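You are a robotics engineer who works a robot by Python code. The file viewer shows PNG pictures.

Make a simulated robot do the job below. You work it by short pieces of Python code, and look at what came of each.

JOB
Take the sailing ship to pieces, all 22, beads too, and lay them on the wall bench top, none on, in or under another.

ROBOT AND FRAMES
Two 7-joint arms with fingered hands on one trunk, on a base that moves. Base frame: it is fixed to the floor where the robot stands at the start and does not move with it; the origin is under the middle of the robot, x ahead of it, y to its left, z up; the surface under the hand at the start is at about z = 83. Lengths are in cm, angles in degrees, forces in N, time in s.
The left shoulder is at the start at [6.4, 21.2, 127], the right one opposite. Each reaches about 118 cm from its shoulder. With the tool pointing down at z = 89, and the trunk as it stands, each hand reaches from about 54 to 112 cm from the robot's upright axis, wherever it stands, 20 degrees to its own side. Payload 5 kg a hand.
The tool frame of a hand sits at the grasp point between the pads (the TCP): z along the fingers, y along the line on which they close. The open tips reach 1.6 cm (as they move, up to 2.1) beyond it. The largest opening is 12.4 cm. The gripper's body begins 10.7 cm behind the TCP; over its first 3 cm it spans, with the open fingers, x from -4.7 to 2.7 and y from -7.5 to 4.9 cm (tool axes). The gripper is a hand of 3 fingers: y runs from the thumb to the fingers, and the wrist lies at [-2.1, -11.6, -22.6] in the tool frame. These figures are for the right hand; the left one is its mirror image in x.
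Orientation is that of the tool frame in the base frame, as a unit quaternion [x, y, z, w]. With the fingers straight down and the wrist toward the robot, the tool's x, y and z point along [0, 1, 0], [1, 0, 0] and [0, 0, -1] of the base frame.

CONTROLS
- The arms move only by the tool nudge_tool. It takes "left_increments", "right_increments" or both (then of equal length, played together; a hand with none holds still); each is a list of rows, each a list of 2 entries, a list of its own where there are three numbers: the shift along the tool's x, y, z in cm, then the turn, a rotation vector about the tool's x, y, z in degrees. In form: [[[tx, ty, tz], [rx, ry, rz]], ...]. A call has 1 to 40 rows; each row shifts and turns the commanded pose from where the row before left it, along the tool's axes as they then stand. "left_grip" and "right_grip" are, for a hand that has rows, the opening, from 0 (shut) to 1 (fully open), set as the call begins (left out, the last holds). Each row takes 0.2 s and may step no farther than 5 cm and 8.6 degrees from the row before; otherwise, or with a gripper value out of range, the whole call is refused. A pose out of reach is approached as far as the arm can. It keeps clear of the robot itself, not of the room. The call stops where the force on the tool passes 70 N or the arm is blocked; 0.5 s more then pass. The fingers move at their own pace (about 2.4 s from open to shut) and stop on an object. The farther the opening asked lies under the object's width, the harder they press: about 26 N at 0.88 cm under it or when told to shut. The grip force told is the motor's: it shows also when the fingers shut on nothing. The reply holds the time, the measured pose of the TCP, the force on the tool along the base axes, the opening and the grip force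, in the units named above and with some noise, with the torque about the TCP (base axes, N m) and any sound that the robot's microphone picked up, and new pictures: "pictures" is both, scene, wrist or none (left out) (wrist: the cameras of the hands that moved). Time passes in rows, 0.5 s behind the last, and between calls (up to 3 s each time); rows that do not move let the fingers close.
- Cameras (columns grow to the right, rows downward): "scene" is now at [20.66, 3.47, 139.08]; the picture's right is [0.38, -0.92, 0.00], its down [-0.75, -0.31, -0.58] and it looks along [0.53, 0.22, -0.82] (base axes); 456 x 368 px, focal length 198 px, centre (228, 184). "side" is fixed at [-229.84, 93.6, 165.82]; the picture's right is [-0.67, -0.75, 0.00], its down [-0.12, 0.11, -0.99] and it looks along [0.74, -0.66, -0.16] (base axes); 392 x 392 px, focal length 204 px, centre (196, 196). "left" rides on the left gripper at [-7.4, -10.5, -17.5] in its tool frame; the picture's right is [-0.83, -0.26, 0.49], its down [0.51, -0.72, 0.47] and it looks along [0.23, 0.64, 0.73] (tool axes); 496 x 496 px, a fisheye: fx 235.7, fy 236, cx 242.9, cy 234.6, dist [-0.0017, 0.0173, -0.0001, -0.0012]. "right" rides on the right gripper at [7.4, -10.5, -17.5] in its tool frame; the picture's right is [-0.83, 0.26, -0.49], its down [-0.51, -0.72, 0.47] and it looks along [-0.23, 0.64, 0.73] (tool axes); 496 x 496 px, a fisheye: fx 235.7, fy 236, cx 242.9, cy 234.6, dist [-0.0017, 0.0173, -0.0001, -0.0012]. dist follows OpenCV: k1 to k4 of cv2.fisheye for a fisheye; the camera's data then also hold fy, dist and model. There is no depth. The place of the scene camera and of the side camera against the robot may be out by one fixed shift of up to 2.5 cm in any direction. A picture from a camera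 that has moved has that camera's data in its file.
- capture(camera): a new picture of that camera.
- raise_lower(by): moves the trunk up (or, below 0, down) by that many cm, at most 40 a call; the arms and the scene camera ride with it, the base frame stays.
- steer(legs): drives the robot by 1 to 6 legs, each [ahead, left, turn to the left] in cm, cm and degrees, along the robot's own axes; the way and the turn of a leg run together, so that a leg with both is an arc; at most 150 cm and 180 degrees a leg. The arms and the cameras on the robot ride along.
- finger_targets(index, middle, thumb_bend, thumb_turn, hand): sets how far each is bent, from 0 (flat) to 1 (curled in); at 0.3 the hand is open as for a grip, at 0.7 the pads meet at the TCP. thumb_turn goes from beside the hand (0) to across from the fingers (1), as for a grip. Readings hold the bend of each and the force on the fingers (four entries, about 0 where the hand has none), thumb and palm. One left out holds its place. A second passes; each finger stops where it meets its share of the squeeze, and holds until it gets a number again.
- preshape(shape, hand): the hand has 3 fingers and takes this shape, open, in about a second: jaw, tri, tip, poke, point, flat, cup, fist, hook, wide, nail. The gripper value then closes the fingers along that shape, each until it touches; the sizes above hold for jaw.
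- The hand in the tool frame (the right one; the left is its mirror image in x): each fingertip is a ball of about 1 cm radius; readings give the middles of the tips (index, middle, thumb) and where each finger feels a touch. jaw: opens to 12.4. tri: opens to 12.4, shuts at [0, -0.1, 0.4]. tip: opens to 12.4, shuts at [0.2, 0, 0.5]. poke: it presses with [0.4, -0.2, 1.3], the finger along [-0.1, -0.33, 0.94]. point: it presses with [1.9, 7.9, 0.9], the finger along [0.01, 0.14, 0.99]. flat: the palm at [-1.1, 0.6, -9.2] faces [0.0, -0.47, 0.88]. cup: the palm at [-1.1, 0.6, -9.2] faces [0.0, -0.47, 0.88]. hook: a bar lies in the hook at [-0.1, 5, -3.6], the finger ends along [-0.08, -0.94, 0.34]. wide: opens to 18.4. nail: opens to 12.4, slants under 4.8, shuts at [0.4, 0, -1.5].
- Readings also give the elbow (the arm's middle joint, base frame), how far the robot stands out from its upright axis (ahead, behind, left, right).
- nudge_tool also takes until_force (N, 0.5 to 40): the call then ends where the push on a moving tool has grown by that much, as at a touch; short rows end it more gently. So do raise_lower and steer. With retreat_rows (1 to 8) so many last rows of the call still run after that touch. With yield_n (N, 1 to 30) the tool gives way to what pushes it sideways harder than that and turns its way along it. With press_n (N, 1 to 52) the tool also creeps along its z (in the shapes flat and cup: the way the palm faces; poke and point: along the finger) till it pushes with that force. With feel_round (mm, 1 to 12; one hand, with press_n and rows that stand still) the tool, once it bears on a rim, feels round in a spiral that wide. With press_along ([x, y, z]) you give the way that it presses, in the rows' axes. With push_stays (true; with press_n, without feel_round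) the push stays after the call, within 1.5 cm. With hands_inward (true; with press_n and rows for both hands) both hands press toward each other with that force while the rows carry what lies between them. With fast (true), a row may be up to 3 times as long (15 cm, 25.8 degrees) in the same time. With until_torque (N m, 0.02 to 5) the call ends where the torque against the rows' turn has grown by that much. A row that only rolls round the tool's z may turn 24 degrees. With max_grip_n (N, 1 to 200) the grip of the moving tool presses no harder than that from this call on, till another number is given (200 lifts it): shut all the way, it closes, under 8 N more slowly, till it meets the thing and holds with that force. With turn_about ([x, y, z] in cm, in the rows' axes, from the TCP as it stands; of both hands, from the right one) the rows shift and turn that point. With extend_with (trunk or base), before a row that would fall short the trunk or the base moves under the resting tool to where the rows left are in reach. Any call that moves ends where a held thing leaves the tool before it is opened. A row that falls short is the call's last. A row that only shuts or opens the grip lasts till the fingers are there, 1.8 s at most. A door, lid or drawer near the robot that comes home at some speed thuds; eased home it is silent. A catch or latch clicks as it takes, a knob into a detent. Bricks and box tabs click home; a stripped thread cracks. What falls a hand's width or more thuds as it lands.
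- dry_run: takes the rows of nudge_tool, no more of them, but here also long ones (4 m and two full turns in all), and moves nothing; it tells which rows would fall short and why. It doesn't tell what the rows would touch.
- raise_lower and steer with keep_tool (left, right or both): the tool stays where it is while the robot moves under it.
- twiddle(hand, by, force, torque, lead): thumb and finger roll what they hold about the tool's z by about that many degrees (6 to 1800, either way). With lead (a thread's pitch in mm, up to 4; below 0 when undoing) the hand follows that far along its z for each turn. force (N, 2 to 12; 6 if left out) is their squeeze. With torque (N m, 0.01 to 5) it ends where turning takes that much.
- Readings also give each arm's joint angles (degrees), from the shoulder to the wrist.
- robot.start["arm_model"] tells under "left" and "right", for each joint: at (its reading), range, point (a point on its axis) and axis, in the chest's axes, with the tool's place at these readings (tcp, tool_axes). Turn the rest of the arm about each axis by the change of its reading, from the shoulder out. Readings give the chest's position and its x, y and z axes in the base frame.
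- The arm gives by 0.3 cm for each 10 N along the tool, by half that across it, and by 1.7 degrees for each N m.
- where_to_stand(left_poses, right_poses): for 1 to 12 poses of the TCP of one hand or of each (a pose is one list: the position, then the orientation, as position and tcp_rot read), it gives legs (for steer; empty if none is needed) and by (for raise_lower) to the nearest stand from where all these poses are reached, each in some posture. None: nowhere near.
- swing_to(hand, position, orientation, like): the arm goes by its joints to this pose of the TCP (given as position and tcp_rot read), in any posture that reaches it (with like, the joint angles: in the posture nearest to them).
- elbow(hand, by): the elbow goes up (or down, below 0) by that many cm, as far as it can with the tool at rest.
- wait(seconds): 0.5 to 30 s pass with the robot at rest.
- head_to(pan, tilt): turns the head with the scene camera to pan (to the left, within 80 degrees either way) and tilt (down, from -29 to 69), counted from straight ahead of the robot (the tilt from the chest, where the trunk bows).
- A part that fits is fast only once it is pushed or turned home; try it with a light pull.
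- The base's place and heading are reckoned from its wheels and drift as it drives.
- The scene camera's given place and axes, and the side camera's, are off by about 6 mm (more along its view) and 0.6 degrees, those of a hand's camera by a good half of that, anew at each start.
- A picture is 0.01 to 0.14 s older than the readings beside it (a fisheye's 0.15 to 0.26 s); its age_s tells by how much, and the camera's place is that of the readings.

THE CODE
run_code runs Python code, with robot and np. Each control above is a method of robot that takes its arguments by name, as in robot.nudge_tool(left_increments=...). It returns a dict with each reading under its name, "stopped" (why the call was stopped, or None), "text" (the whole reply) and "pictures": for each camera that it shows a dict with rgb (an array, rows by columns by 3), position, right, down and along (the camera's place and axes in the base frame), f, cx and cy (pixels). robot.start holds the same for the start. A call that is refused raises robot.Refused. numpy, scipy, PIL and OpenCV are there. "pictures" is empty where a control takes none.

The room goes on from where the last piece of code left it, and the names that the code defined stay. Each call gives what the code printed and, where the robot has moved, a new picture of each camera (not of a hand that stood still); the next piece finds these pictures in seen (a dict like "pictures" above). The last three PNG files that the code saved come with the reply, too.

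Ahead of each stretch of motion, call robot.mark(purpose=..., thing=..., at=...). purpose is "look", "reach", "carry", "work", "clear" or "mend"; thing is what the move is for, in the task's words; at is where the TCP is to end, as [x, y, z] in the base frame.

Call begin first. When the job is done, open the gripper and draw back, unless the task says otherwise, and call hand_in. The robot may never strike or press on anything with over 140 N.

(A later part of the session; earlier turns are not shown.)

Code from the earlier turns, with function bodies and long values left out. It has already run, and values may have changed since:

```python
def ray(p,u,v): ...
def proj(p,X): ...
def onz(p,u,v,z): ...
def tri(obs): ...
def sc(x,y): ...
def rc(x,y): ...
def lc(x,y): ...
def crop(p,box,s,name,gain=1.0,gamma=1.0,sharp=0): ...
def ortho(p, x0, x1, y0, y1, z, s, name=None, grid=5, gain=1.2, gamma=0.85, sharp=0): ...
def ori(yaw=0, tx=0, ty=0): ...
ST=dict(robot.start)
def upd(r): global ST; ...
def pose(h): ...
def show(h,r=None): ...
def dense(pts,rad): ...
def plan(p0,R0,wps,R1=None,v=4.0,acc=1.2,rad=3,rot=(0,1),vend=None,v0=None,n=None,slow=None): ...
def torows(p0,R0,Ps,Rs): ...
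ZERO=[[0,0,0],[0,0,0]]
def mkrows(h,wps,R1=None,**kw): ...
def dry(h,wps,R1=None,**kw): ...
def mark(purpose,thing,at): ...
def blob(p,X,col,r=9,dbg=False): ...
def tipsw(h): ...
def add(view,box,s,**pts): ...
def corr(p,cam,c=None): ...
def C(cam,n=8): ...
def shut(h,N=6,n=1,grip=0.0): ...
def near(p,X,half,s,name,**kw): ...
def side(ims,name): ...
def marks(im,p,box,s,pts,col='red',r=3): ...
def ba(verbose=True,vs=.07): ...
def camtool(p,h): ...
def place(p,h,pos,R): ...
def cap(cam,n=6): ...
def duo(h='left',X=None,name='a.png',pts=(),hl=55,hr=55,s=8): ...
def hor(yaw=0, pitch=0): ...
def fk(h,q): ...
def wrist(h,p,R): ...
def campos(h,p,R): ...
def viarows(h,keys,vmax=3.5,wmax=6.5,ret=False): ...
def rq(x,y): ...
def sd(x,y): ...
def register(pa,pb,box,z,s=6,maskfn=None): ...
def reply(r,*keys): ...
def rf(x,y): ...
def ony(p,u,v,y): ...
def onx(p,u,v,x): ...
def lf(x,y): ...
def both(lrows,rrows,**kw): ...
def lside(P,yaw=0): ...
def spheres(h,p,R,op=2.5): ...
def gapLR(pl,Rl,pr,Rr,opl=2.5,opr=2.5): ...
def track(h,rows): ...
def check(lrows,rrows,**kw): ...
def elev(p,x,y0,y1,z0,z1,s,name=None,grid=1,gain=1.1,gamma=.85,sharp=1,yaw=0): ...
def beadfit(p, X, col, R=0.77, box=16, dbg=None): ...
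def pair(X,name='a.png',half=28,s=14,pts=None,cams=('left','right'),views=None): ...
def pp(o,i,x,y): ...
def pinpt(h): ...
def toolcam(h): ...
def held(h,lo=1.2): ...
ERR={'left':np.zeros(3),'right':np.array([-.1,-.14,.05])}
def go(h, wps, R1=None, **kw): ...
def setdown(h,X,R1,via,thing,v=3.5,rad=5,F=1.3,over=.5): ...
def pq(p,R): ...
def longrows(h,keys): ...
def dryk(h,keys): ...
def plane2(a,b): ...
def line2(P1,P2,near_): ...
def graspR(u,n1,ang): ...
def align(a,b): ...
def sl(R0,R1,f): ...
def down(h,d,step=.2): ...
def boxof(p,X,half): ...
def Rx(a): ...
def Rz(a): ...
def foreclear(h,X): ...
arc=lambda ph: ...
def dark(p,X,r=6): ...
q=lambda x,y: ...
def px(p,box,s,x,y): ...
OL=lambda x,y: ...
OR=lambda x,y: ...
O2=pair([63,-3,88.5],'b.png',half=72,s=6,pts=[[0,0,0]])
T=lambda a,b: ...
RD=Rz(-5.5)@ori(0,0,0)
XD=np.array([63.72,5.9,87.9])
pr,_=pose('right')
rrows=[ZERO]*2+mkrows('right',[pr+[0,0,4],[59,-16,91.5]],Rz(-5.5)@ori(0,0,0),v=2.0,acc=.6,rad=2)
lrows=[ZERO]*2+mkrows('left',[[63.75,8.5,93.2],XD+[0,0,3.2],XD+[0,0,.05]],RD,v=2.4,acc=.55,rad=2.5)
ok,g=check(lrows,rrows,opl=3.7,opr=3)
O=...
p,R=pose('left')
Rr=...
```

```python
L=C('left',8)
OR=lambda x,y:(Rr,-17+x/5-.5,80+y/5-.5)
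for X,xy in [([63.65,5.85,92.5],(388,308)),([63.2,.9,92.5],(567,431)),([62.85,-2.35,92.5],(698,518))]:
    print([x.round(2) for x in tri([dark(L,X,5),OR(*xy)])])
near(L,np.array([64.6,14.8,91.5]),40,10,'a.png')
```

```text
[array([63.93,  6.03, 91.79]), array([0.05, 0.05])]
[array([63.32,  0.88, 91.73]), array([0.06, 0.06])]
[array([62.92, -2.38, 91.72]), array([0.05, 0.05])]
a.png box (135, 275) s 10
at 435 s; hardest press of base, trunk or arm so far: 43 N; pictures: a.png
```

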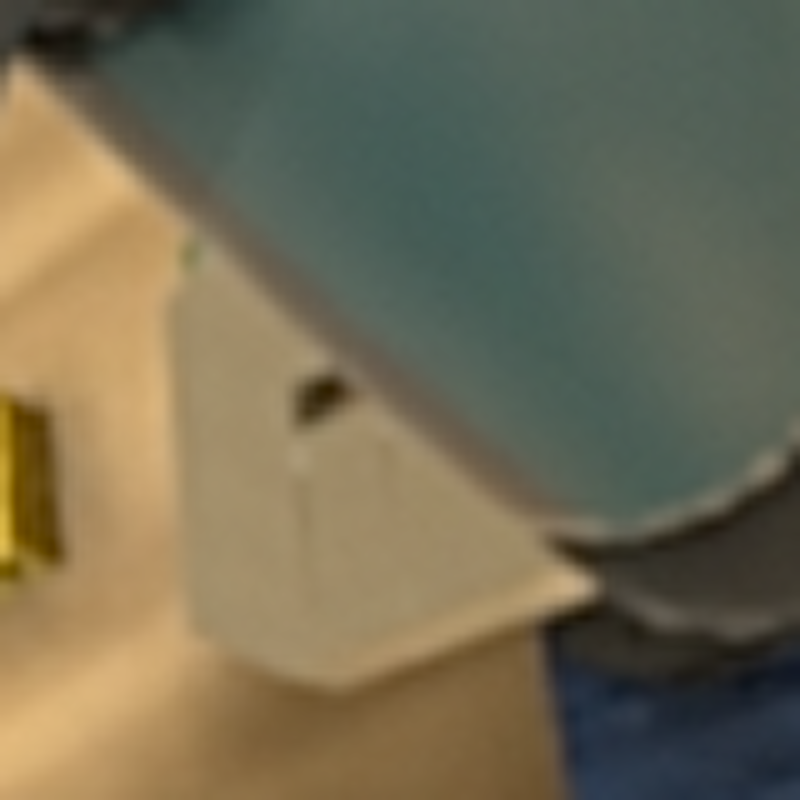

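```python
pl,_=pose('left'); pr,_=pose('right')
X=np.array([57.5,59.0,84.6]); RD2=Rz(-4)@ori(0,0,0)
lrows=mkrows('left',[pl+[-.5,2.5,1.0],[58.5,32,93.6],[57.5,56,92],X+[0,0,3],X+[0,0,.6]],RD2,v=3.4,acc=.7,rad=3)
XK=np.array([63.7,5.6,93.0])
rrows=[ZERO]*5+mkrows('right',[[61,-8,93.8],[63.7,3,93.8],XK],RD,v=2.4,acc=.6,rad=3)
print(np.array([t[0] for t in track('left',lrows)]).round(1)[-10:])
ok,g=check(lrows,rrows,opl=3,opr=3)
if ok and g>0.5:
    mark('carry','deck',X)
    r=both(lrows,rrows,right_grip=0.5); print(ST['left_elbow'],ST['left_touch'])
    r=upd(robot.nudge_tool(left_increments=down('left',1.0,.15),until_force=1.8)); show('left',r); print(tipsw('left').round(2),ST['left_touch'])
    Rr=C('right',10); ortho(Rr,55,73,-10,22,86.95,28,'b.png',grid=2,gain=1.6,gamma=.7)
    S=C('scene',10); near(S,np.array([63.7,6,86.5]),50,9,'c.png')
```

```text
[[58.1 40.9 93. ]
 [58.  44.2 92.8]
 [57.9 47.4 92.6]
 [57.7 50.7 92.4]
 [57.6 54.  92.1]
 [57.5 56.8 90.7]
 [57.5 58.2 88.6]
 [57.5 58.8 86.9]
 [57.5 59.  85.7]
 [57.5 59.  85.2]]
gaps [ 3.  4.  5.  8. 11. 13. 15. 17. 18. 19. 20. 21. 23. 24. 25. 26. 29. 31. 33. 33. 34. 34.]
every row is in reach
left t 439.7 pos [57.32 58.99 85.31] rot [-0.08 -0.24 -3.65] F [-1.2, -0.7, -0.2] T [-0.01, 0.03, -0.02] gap 5.18 grip 6.9 ff [3.5, 3.1, 0.0, 0.0, 6.4, 0.0] stop None []
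right t 439.7 pos [63.61  5.66 93.03] rot [-0.08 -0.24 -5.27] F [0.0, 0.2, 0.2] T [-0.01, 0.02, -0.02] gap 6.16 grip 0.0 ff [0.1, 0.0, 0.0, 0.0, 0.1, 0.0] stop None []
[11.7, 86.96, 121.16] [[-1.26, 2.77, 0.5], [1.22, 2.76, 0.56], [-0.01, -2.99, 0.45]]
left t 441.6 pos [57.27 58.97 84.69] rot [-0.08 -0.08 -3.65] F [-0.7, 0.5, -0.2] T [0.0, -0.01, 0.01] gap 5.18 grip 6.5 ff [3.6, 2.9, 0.0, 0.0, 7.1, 0.1] stop stopped in row 7 (left hand): the force on the tool changed by as much as was asked; the commanded pose now lies on the row's line, as far along as the tool got []
[[60.65 57.47 84.18]
 [60.86 59.9  84.24]
 [53.47 59.28 84.4 ]] [[-1.26, 2.8, 0.54], [1.26, 2.86, 0.58], [-0.16, -3.09, 0.47]]
c.png box (275, 141) s 9
at 442 s; hardest press of base, trunk or arm so far: 43 N; pictures: scene, right, left, side, b.png, c.png
```

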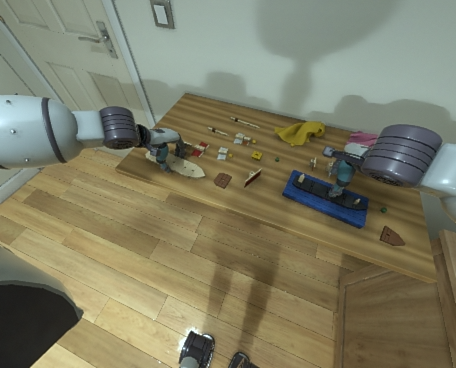

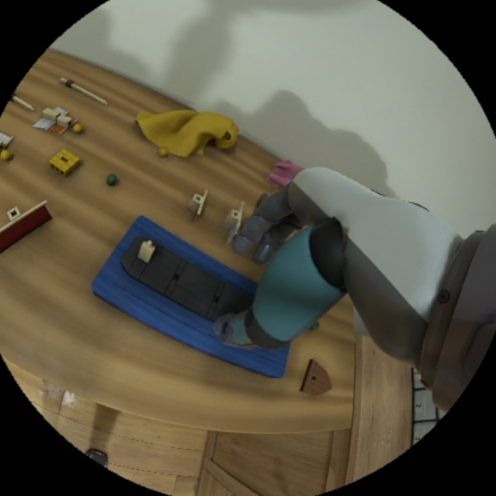

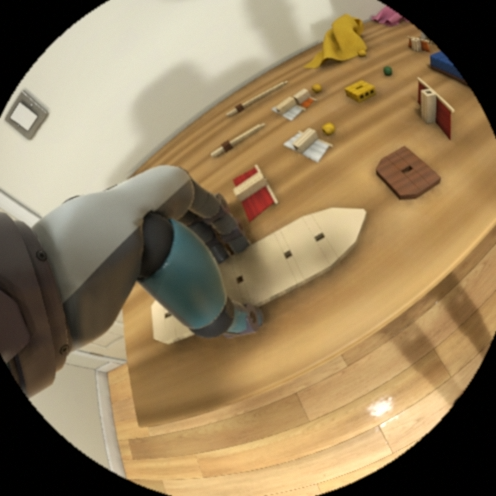

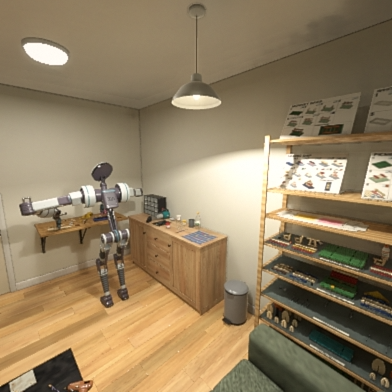

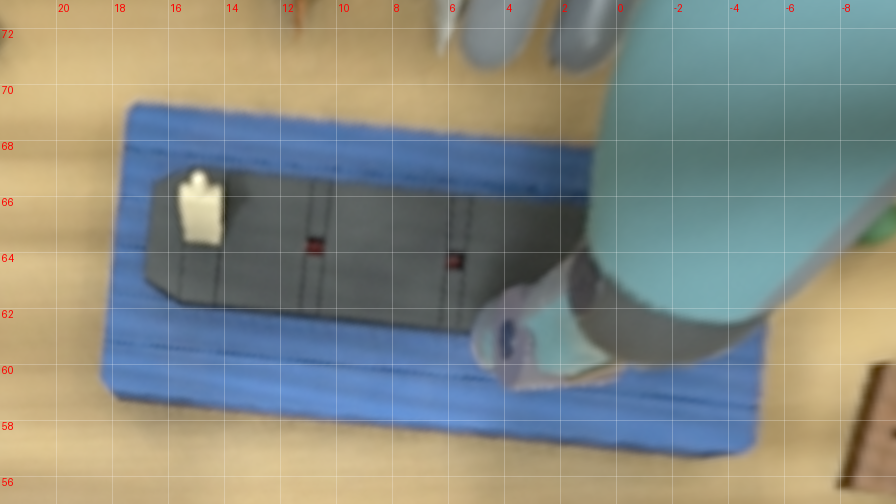

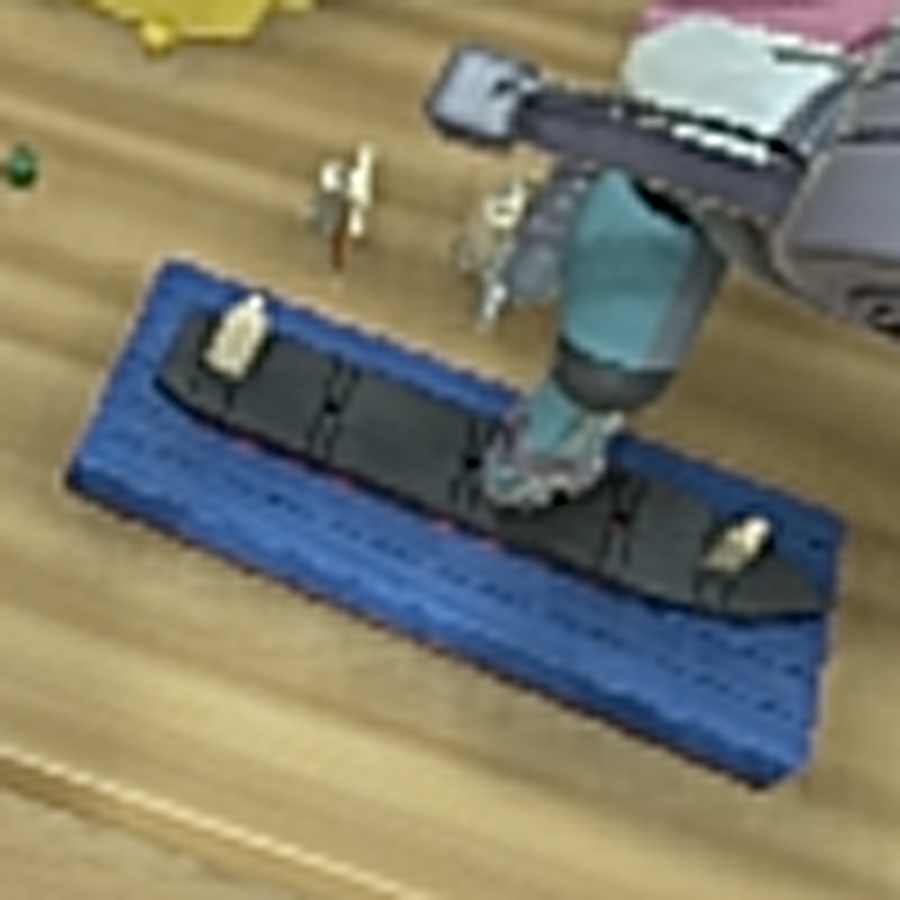

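```python
pl,_=pose('left'); pr,R=pose('right')
XK=np.array([63.75,6.0,87.1])
lrows=[ZERO]*3+mkrows('left',[pl+[0,0,7],[58,52,100]],Rz(0)@ori(0,0,0),v=2.6,acc=.6,rad=4)
rrows=mkrows('right',[XK+[0,0,3],XK],RD,v=1.3,acc=.35,rad=2)
mark('reach','black hull',XK)
r=both(lrows,rrows,left_grip=0.58); print(tipsw('right').round(2))
Rr=C('right',10); im=near(Rr,np.array([63.7,6,86.5]),60,7,'a.png',gain=1.7,gamma=.7)
L=C('left',6); near(L,np.array([60,52,83]),150,3,'b.png')
```

```text
left t 444.8 pos [ 58.    51.95 100.01] rot [0. 0. 0.] F [0.2, 0.2, -0.2] T [0.0, 0.04, -0.01] gap 6.9 grip 0.0 ff [0.0, 0.0, 0.0, 0.0, 0.0, 0.1] stop None []
right t 444.8 pos [63.8   6.07 86.99] rot [-0.08 -0.24 -5.27] F [-0.1, 0.2, 0.1] T [-0.02, 0.03, 0.0] gap 6.15 grip 0.1 ff [0.1, 0.0, 0.0, 0.0, 0.0, 0.1] stop None []
[[67.91  7.01 86.5 ]
 [67.77  4.51 86.46]
 [59.67  6.44 86.64]]
a.png box (181, 225) s 7
b.png box (138, 153) s 3
at 445 s; hardest press of base, trunk or arm so far: 43 N; pictures: scene, right, left, side, a.png, b.png
```

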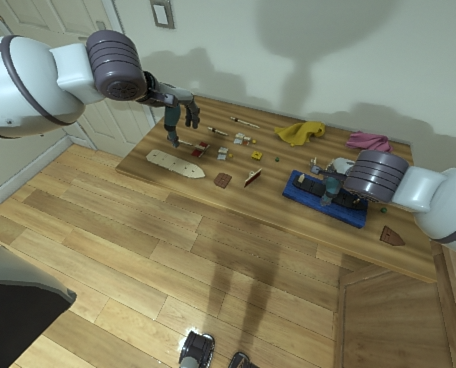

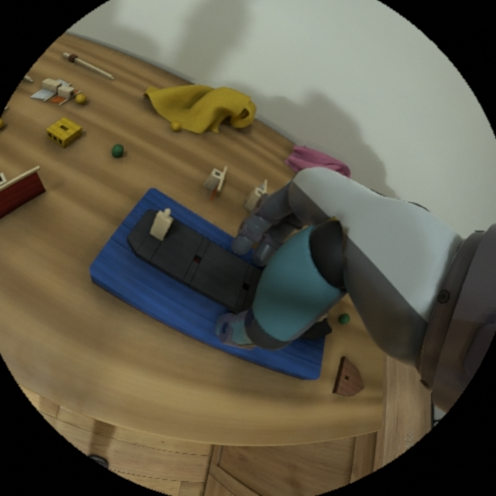

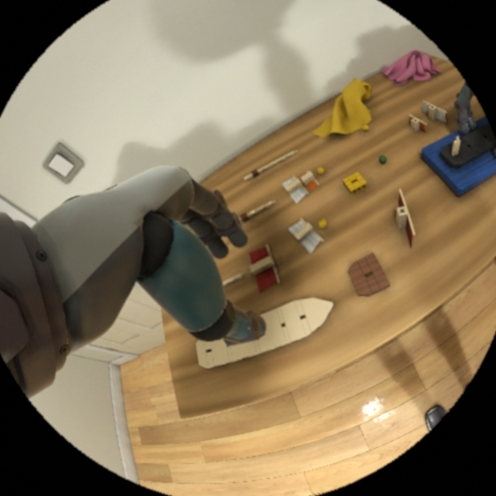

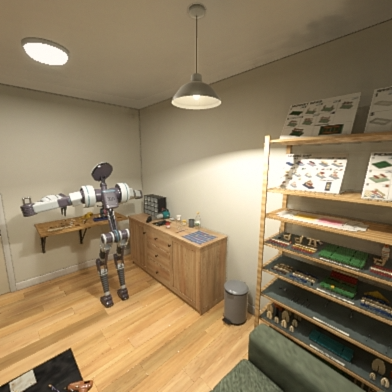

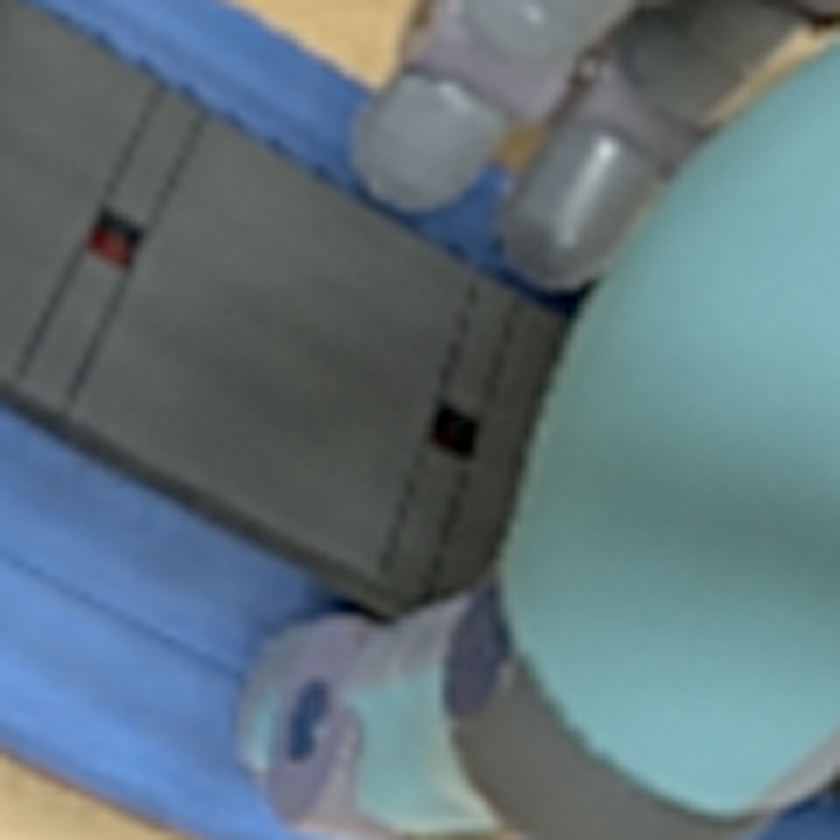

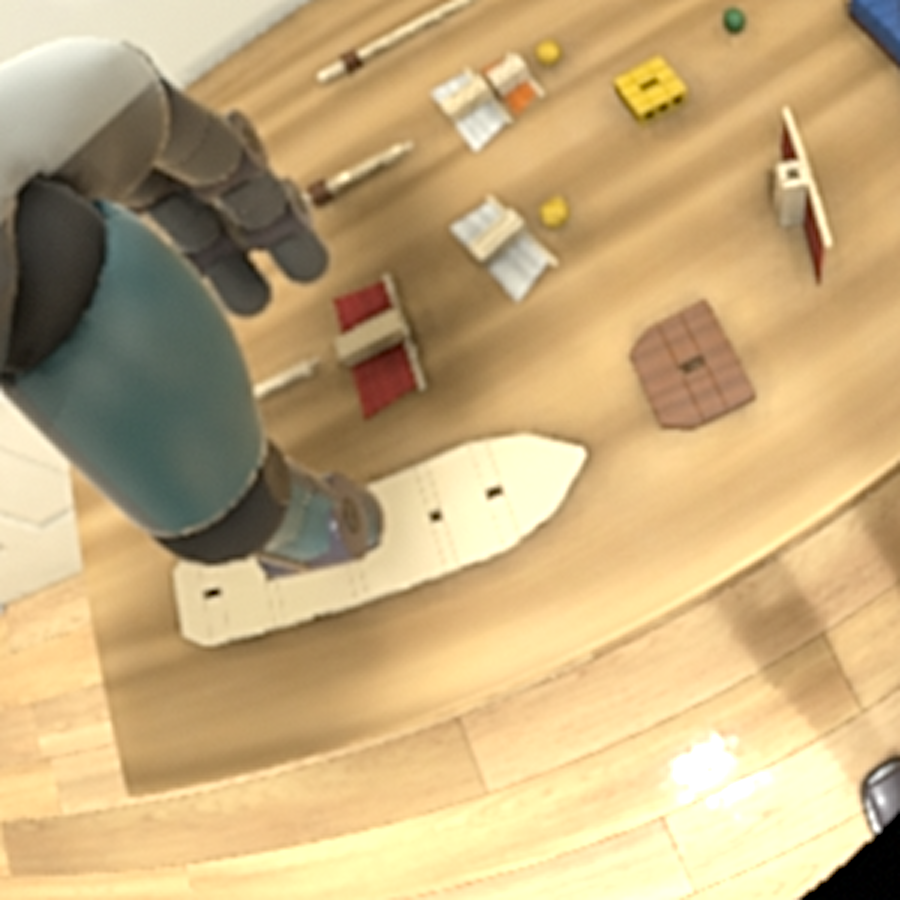

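```python
mark('work','black hull',pose('right')[0])
r=shut('right',6.5,n=2); print(ST['right_fingertips'],ST['right_touch'])
p,R=pose('right'); print([None if t is None else (p+R@np.array(t)).round(2) for t in ST['right_touch']])
if 3.8<ST['right_finger_gap']<5 and ST['right_finger forces'][4]>3:
    mark('carry','black hull',[81,-9.5,84.6])
    r=upd(robot.nudge_tool(right_increments=down('right',-1.2,.3)+down('right',-4.6,.46),until_force=5)); show('right',r); print(ST['right_touch'])
    L=C('left',8); near(L,np.array([63.5,8,88.5]),40,10,'b.png')
    S=C('scene',10); near(S,np.array([63.7,6,88.5]),50,9,'c.png')
```

```text
right t 446.0 pos [63.84  6.07 87.02] rot [-0.08 -0.24 -5.35] F [0.7, 0.1, 1.5] T [0.03, -0.04, 0.01] gap 4.4 grip 6.5 ff [1.8, 0.9, 0.0, 0.1, 1.6, 0.1] stop None []
  tips [[67.0, 6.93, 86.48], [66.71, 4.63, 86.51], [60.22, 6.37, 86.61]]
[[1.15, 3.06, 0.55], [-1.17, 2.99, 0.52], [-0.04, -3.63, 0.39]] [[1.41, 2.65, 1.16], [-1.24, 2.21, 0.44], [0.09, -2.89, 0.59]]
[array([66.61,  7.22, 85.87]), array([65.93,  4.63, 86.59]), array([60.97,  6.43, 86.42])]
at 446 s; hardest press of base, trunk or arm so far: 43 N; pictures: scene, right, side
```

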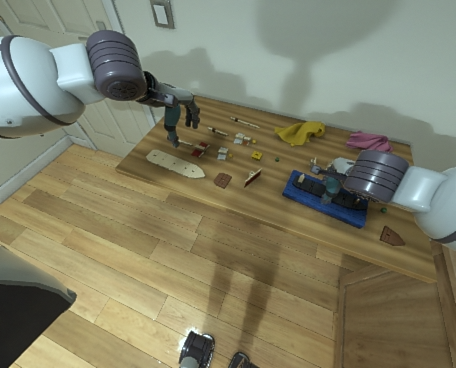

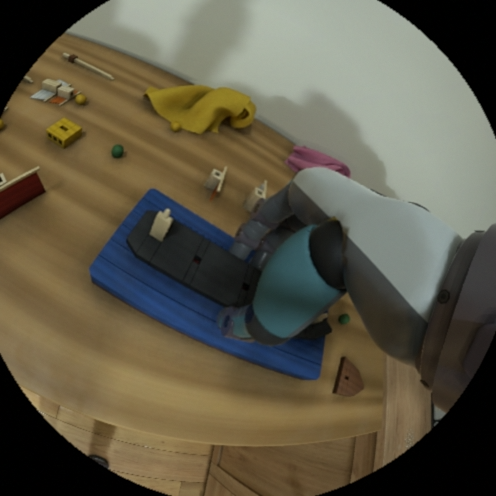

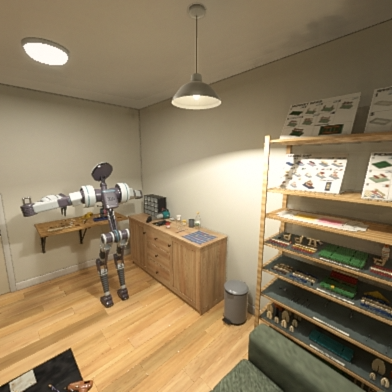

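```python
r=upd(robot.nudge_tool(right_increments=down('right',-.12,.12)+[ZERO]*3,right_grip=0.0,max_grip_n=9)); show('right',r); print(ST['right_fingertips'],ST['right_touch'])
p,R=pose('right'); print([None if t is None else (p+R@np.array(t)).round(2) for t in ST['right_touch']])
```

```text
right t 446.9 pos [63.73  5.9  87.19] rot [-0.08 -0.24 -5.27] F [-0.2, 0.3, -1.1] T [0.0, -0.03, -0.01] gap 4.21 grip 9.2 ff [5.0, 3.6, 0.0, 0.1, 8.7, 0.1] stop None []
[[1.15, 3.06, 0.55], [-1.17, 2.99, 0.52], [0.02, -3.45, 0.27]] [[1.17, 2.23, 0.5], [-1.2, 2.22, 0.52], [0.0, -2.56, 0.34]]
[array([66.06,  6.86, 86.7 ]), array([65.83,  4.5 , 86.68]), array([61.18,  6.13, 86.84])]
at 447 s; hardest press of base, trunk or arm so far: 43 N; pictures: scene, side
```

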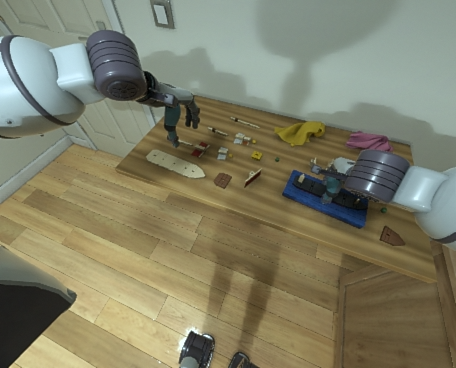

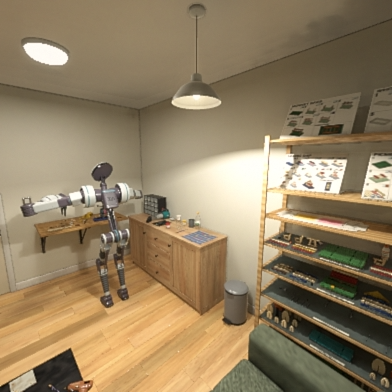

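```python
mark('carry','black hull',[81,-9.5,84.6])
r=upd(robot.nudge_tool(right_increments=down('right',-1.2,.3)+down('right',-4.6,.46),until_force=5)); show('right',r); print(ST['right_touch'])
L=C('left',8); near(L,np.array([63.5,10,88.5]),36,11,'b.png')
S=C('scene',10); near(S,np.array([63.7,6,88.5]),50,9,'c.png')
```

```text
right t 450.1 pos [63.52  5.94 92.98] rot [-0.08 -0.24 -5.27] F [0.5, 0.2, -1.1] T [0.01, 0.02, -0.01] gap 4.23 grip 8.7 ff [4.9, 3.8, 0.0, 0.0, 8.7, 0.0] stop None []
[[1.27, 2.22, 0.44], [-1.23, 2.17, 0.58], [0.04, -2.59, 0.35]]
b.png box (440, 104) s 11
c.png box (278, 138) s 9
at 450 s; hardest press of base, trunk or arm so far: 43 N; pictures: scene, right, side, b.png, c.png
```

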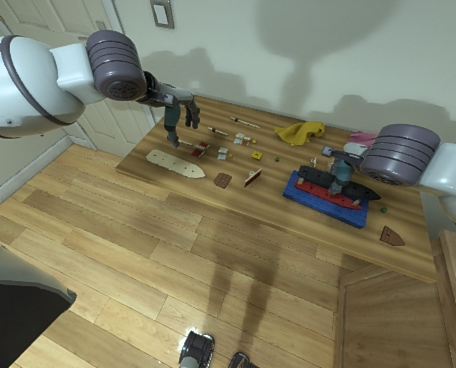

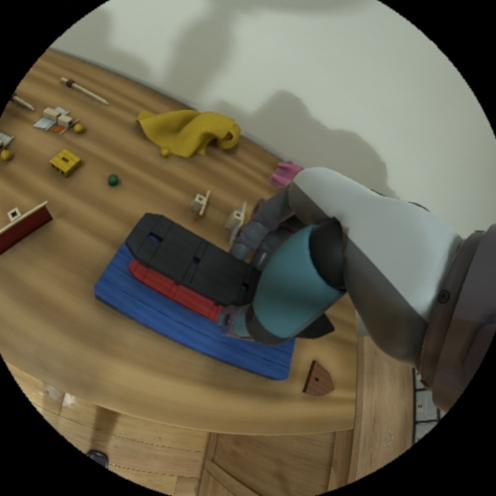

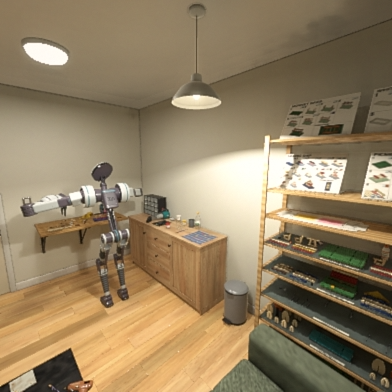

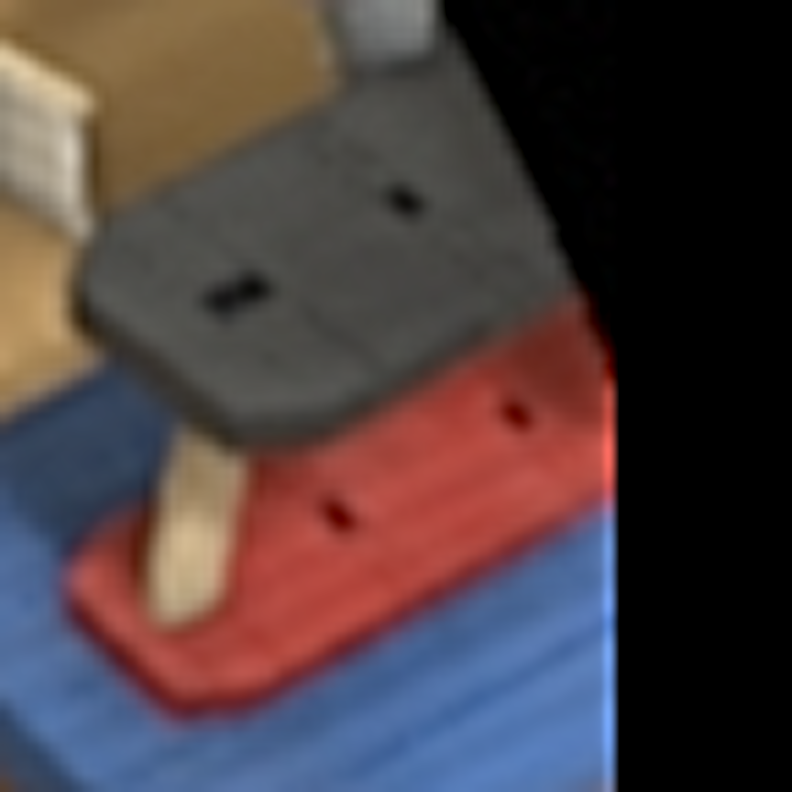

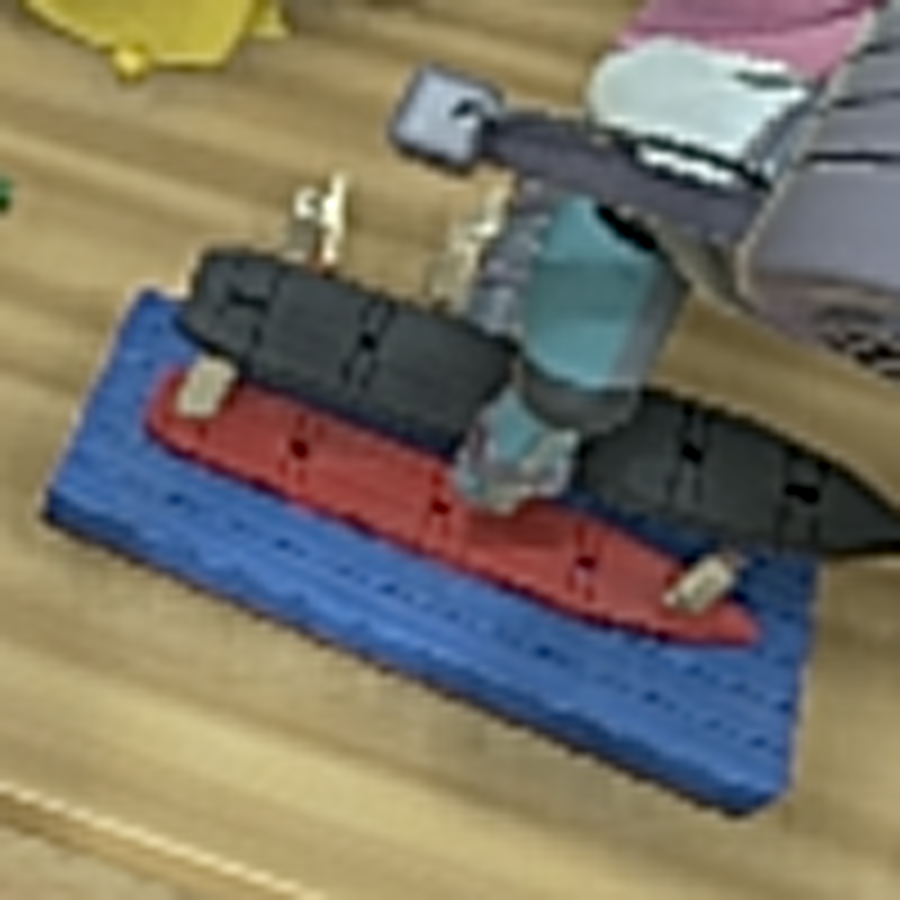

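```python
# use the stored pictures from when the right hand was out of the way, and a fresh one
S=C('scene',10); ortho(S,46,106,-28,20,83,16,'a.png',grid=5)
ortho(O2[1][0],46,106,-28,20,83,16,'b.png',grid=5,gain=1.5)
```

```text
at 450 s; hardest press of base, trunk or arm so far: 43 N; pictures: a.png, b.png
```

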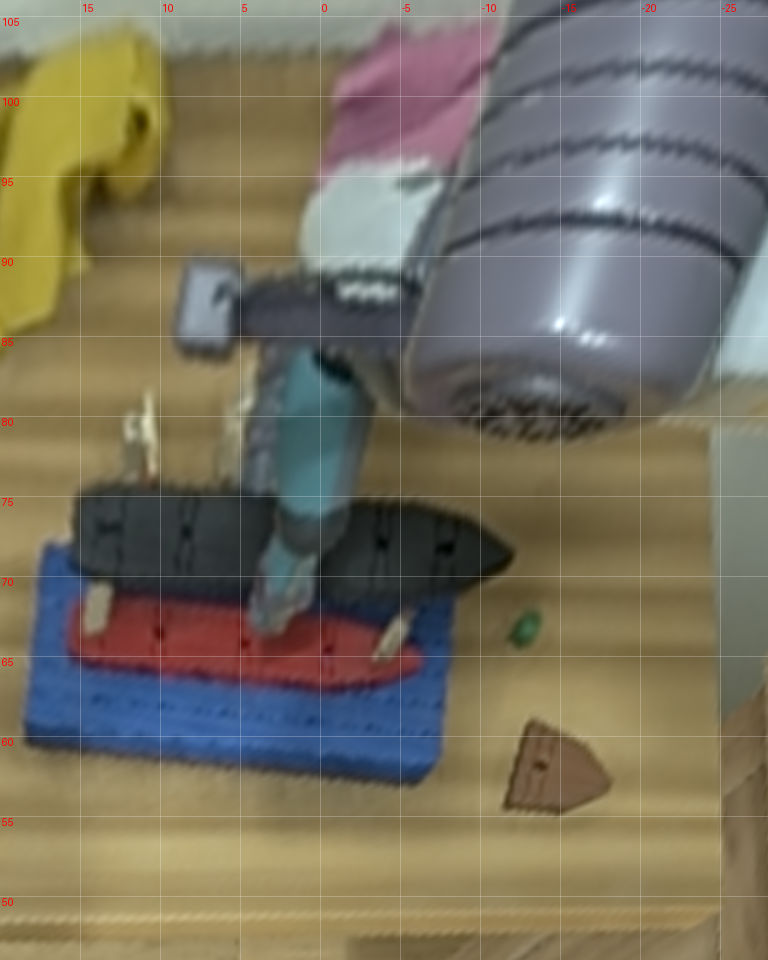

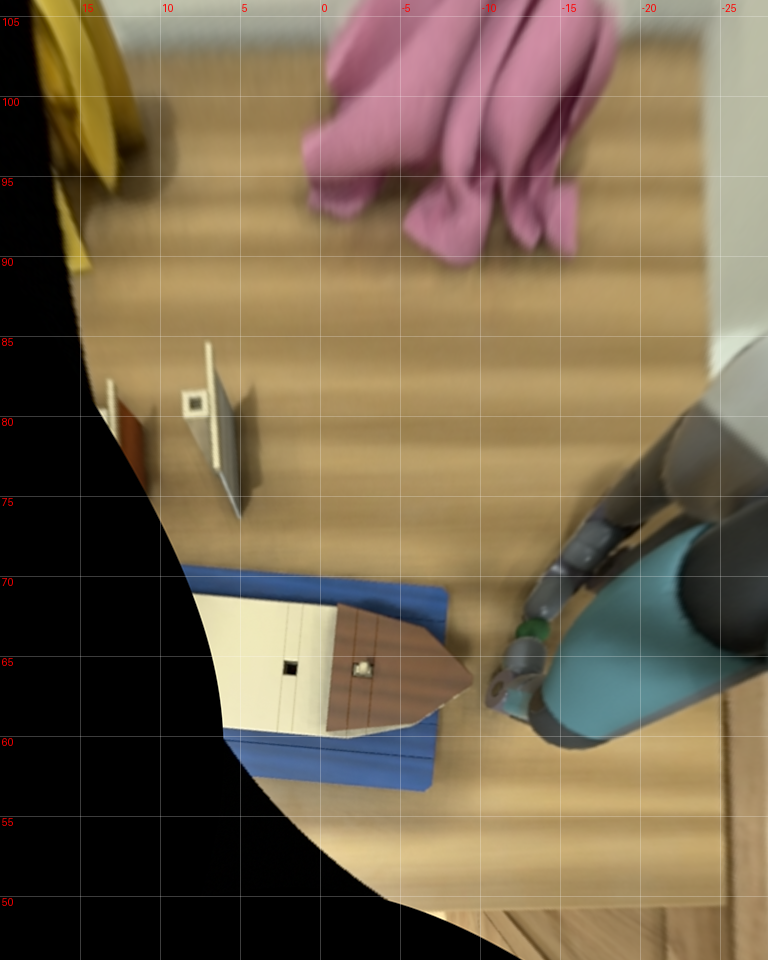

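```python
ERR['right']=np.zeros(3)
p,R=pose('right'); X=np.array([82.0,-9.0,84.6]); R1=Rz(-3)@ori(0,0,0)
wps=[p+[4,-.5,.4],[80.5,-8,92],X+[0,0,4],X+[0,0,.6]]
rows=mkrows('right',wps,R1,v=3.0,acc=.7,rad=3); print(robot.dry_run(right_increments=rows)['text'])
mark('carry','black hull',X)
r=upd(robot.nudge_tool(right_increments=rows)); show('right',r); print(ST['right_elbow'],ST['right_touch'])
if not r['stopped']:
    r=upd(robot.nudge_tool(right_increments=down('right',1.0,.15),until_force=1.8)); show('right',r); print(tipsw('right').round(2),ST['right_touch'])
Rr=C('right',10); ortho(Rr,55,73,-10,22,86.1,28,'b.png',grid=2,gain=1.5,gamma=.8)
S=C('scene',10); ortho(S,55,73,-10,22,86.1,28,'c.png',grid=2)
```

```text
every row is in reach
right fingertips at the last pose, as now bent (base frame): [[85.1, -8.0, 84.5], [85.0, -10.4, 84.5], [78.7, -8.8, 84.8]]
right t 453.4 pos [82.   -9.21 85.08] rot [-0.08  0.24 -3.32] F [-0.1, 0.0, -0.7] T [0.02, -0.01, 0.01] gap 4.05 grip 8.9 ff [4.4, 4.0, 0.0, 0.0, 8.4, 0.0] stop None []
[37.47, -38.1, 118.31] [[1.28, 2.19, 0.48], [-1.35, 2.28, 0.53], [0.02, -2.63, 0.43]]
right t 454.9 pos [82.1  -9.01 84.6 ] rot [-0.08  0.08 -3.32] F [0.1, -0.5, 0.4] T [0.03, 0.0, 0.02] gap 4.11 grip 9.0 ff [5.8, 3.7, 0.0, 0.0, 8.8, 0.1] stop stopped in row 5 (right hand): the force on the tool changed by as much as was asked; the commanded pose now lies on the row's line, as far along as the tool got []
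[[ 85.18  -7.82  84.08]
 [ 85.07 -10.46  84.12]
 [ 78.71  -8.81  84.19]] [[1.45, 2.32, 0.66], [-1.18, 2.23, 0.47], [0.0, -2.62, 0.38]]
at 455 s; hardest press of base, trunk or arm so far: 43 N; pictures: scene, right, side, b.png, c.png
```

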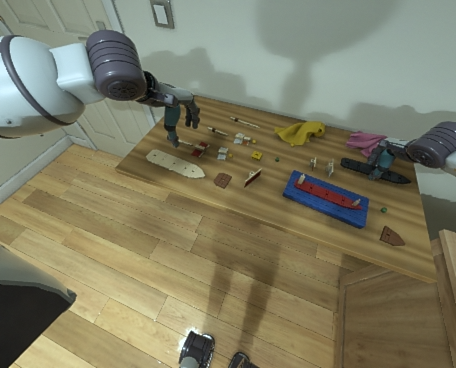

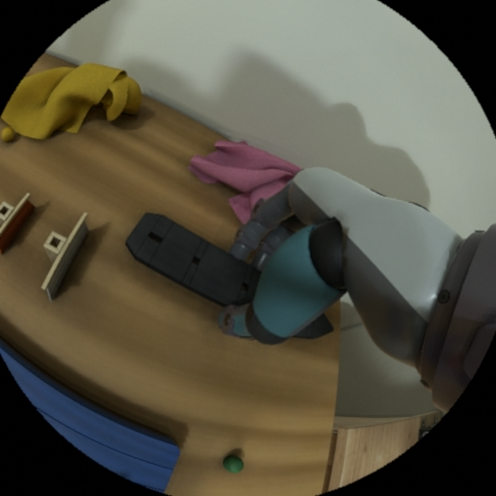

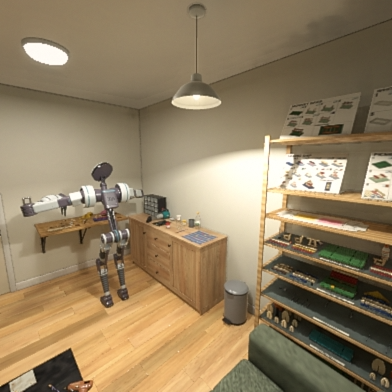

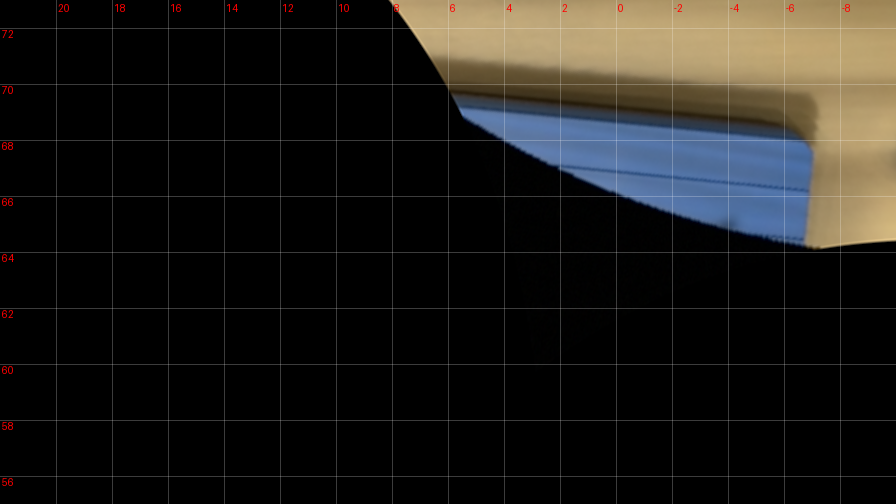

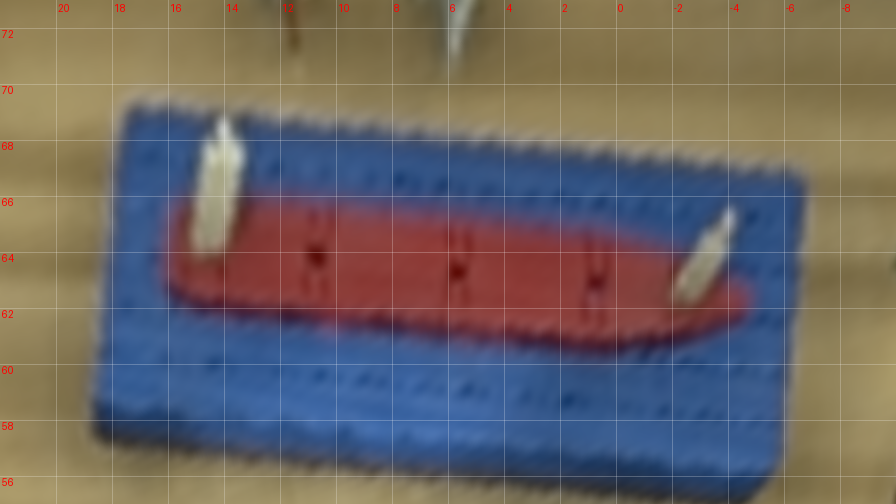

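```python
p,R=pose('right'); XR=np.array([63.7,6.1,91.5])
mark('clear','black hull',p+[0,0,6])
rows=[ZERO]*3+mkrows('right',[p+[0,0,7.5],[68,3,93.2],XR],RD,v=3.0,acc=.7,rad=4)
r=upd(robot.nudge_tool(right_increments=rows,right_grip=0.5)); show('right',r)
mark('reach','red hull',[63.7,6.1,84.75])
r=upd(robot.preshape(shape='nail',hand='right')); show('right',r)
Rr=C('right',10); ortho(Rr,57,71,-6,20,86.1,36,'b.png',grid=1,gain=1.5,gamma=.8)
for X in ([63.2,.85,86.1],[63.7,5.8,86.1],[64.2,10.7,86.1]): print(onz(*dark(Rr,X,4),86.1).round(2))
S=C('scene',10); ortho(S,46,106,-28,20,83,16,'a.png',grid=5)
```

```text
right t 459.8 pos [63.63  5.96 91.76] rot [ 0.24  0.08 -5.51] F [-0.1, 0.1, -0.8] T [-0.07, 0.01, 0.0] gap 6.03 grip 0.1 ff [0.0, 0.0, 0.0, 0.0, 0.1, 0.0] stop None []
right t 460.7 pos [63.64  5.94 91.77] rot [ 0.24  0.08 -5.51] F [-0.4, -0.2, 0.3] T [0.0, 0.0, -0.01] gap 11.67 grip 0.0 ff [0.1, 0.0, 0.0, 0.1, 0.0, 0.0] stop None []
[62.89  1.31 86.1 ]
[63.54  5.59 86.1 ]
[64.02 10.59 86.1 ]
at 465 s; hardest press of base, trunk or arm so far: 43 N; pictures: scene, right, side, b.png, a.png
```

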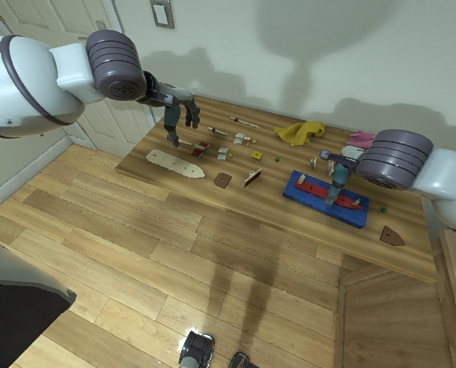

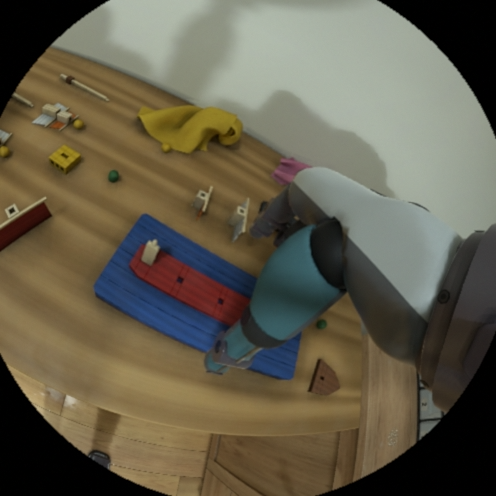

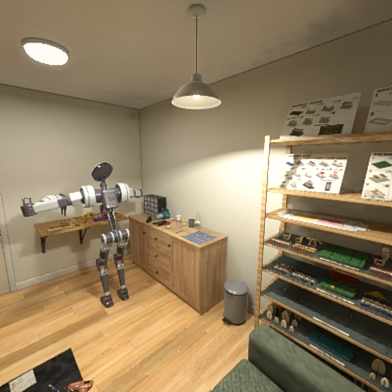

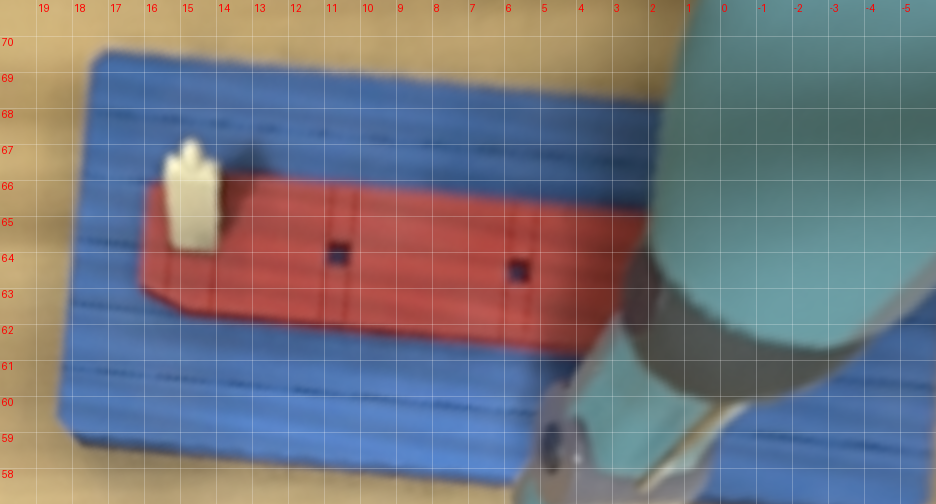

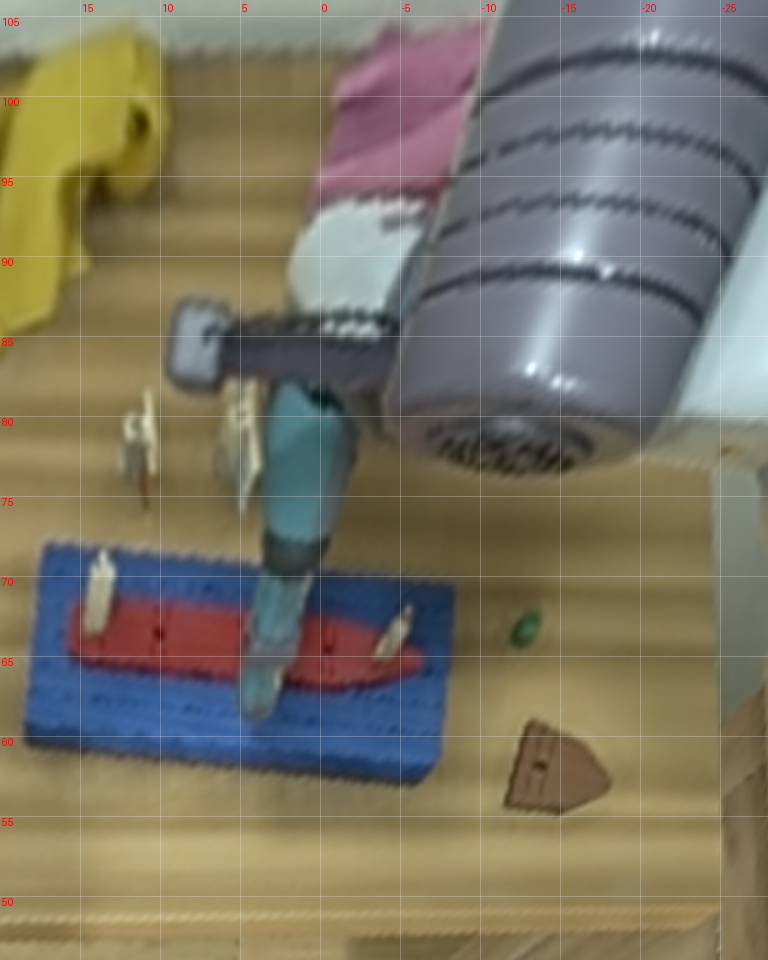

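```python
p,R=pose('right'); X=np.array([63.62,6.0,85.35])
fs=np.array([.02,.06,.13,.22,.33,.45,.58,.71,.83,.93,1])
rows=torows(p,R,[np.r_[p[:2]+(X-p)[:2]*min(1,f*3),p[2]+(X-p)[2]*f] for f in fs],[RD]*len(fs))+down('right',.9,.12)
r=upd(robot.nudge_tool(right_increments=rows,right_grip=0.375,until_force=2.0)); show('right',r); print(tipsw('right').round(2),ST['right_fingertips'],ST['right_touch'])
Rr=C('right',10); im=near(Rr,np.array([63.6,6.4,86]),54,8,'a.png',gain=1.6,gamma=.75)
```

```text
right t 471.4 pos [63.63  6.07 85.01] rot [ 0.24  0.08 -5.51] F [0.7, -0.8, 1.4] T [-0.02, 0.02, 0.02] gap 4.62 grip 0.0 ff [0.8, 0.0, 0.1, 0.0, 0.1, 0.1] stop stopped in row 16 (right hand): the force on the tool changed by as much as was asked; the commanded pose now lies on the row's line, as far along as the tool got []
[[66.94  5.99 86.6 ]
 [63.02  4.8  90.62]
 [60.27  6.72 86.64]] [[0.25, 3.3, -1.59], [-1.3, -0.49, -5.61], [0.33, -3.41, -1.62]] [[0.78, 2.89, -0.44], None, None]
a.png box (191, 224) s 8
at 471 s; hardest press of base, trunk or arm so far: 43 N; pictures: scene, right, side, a.png
```

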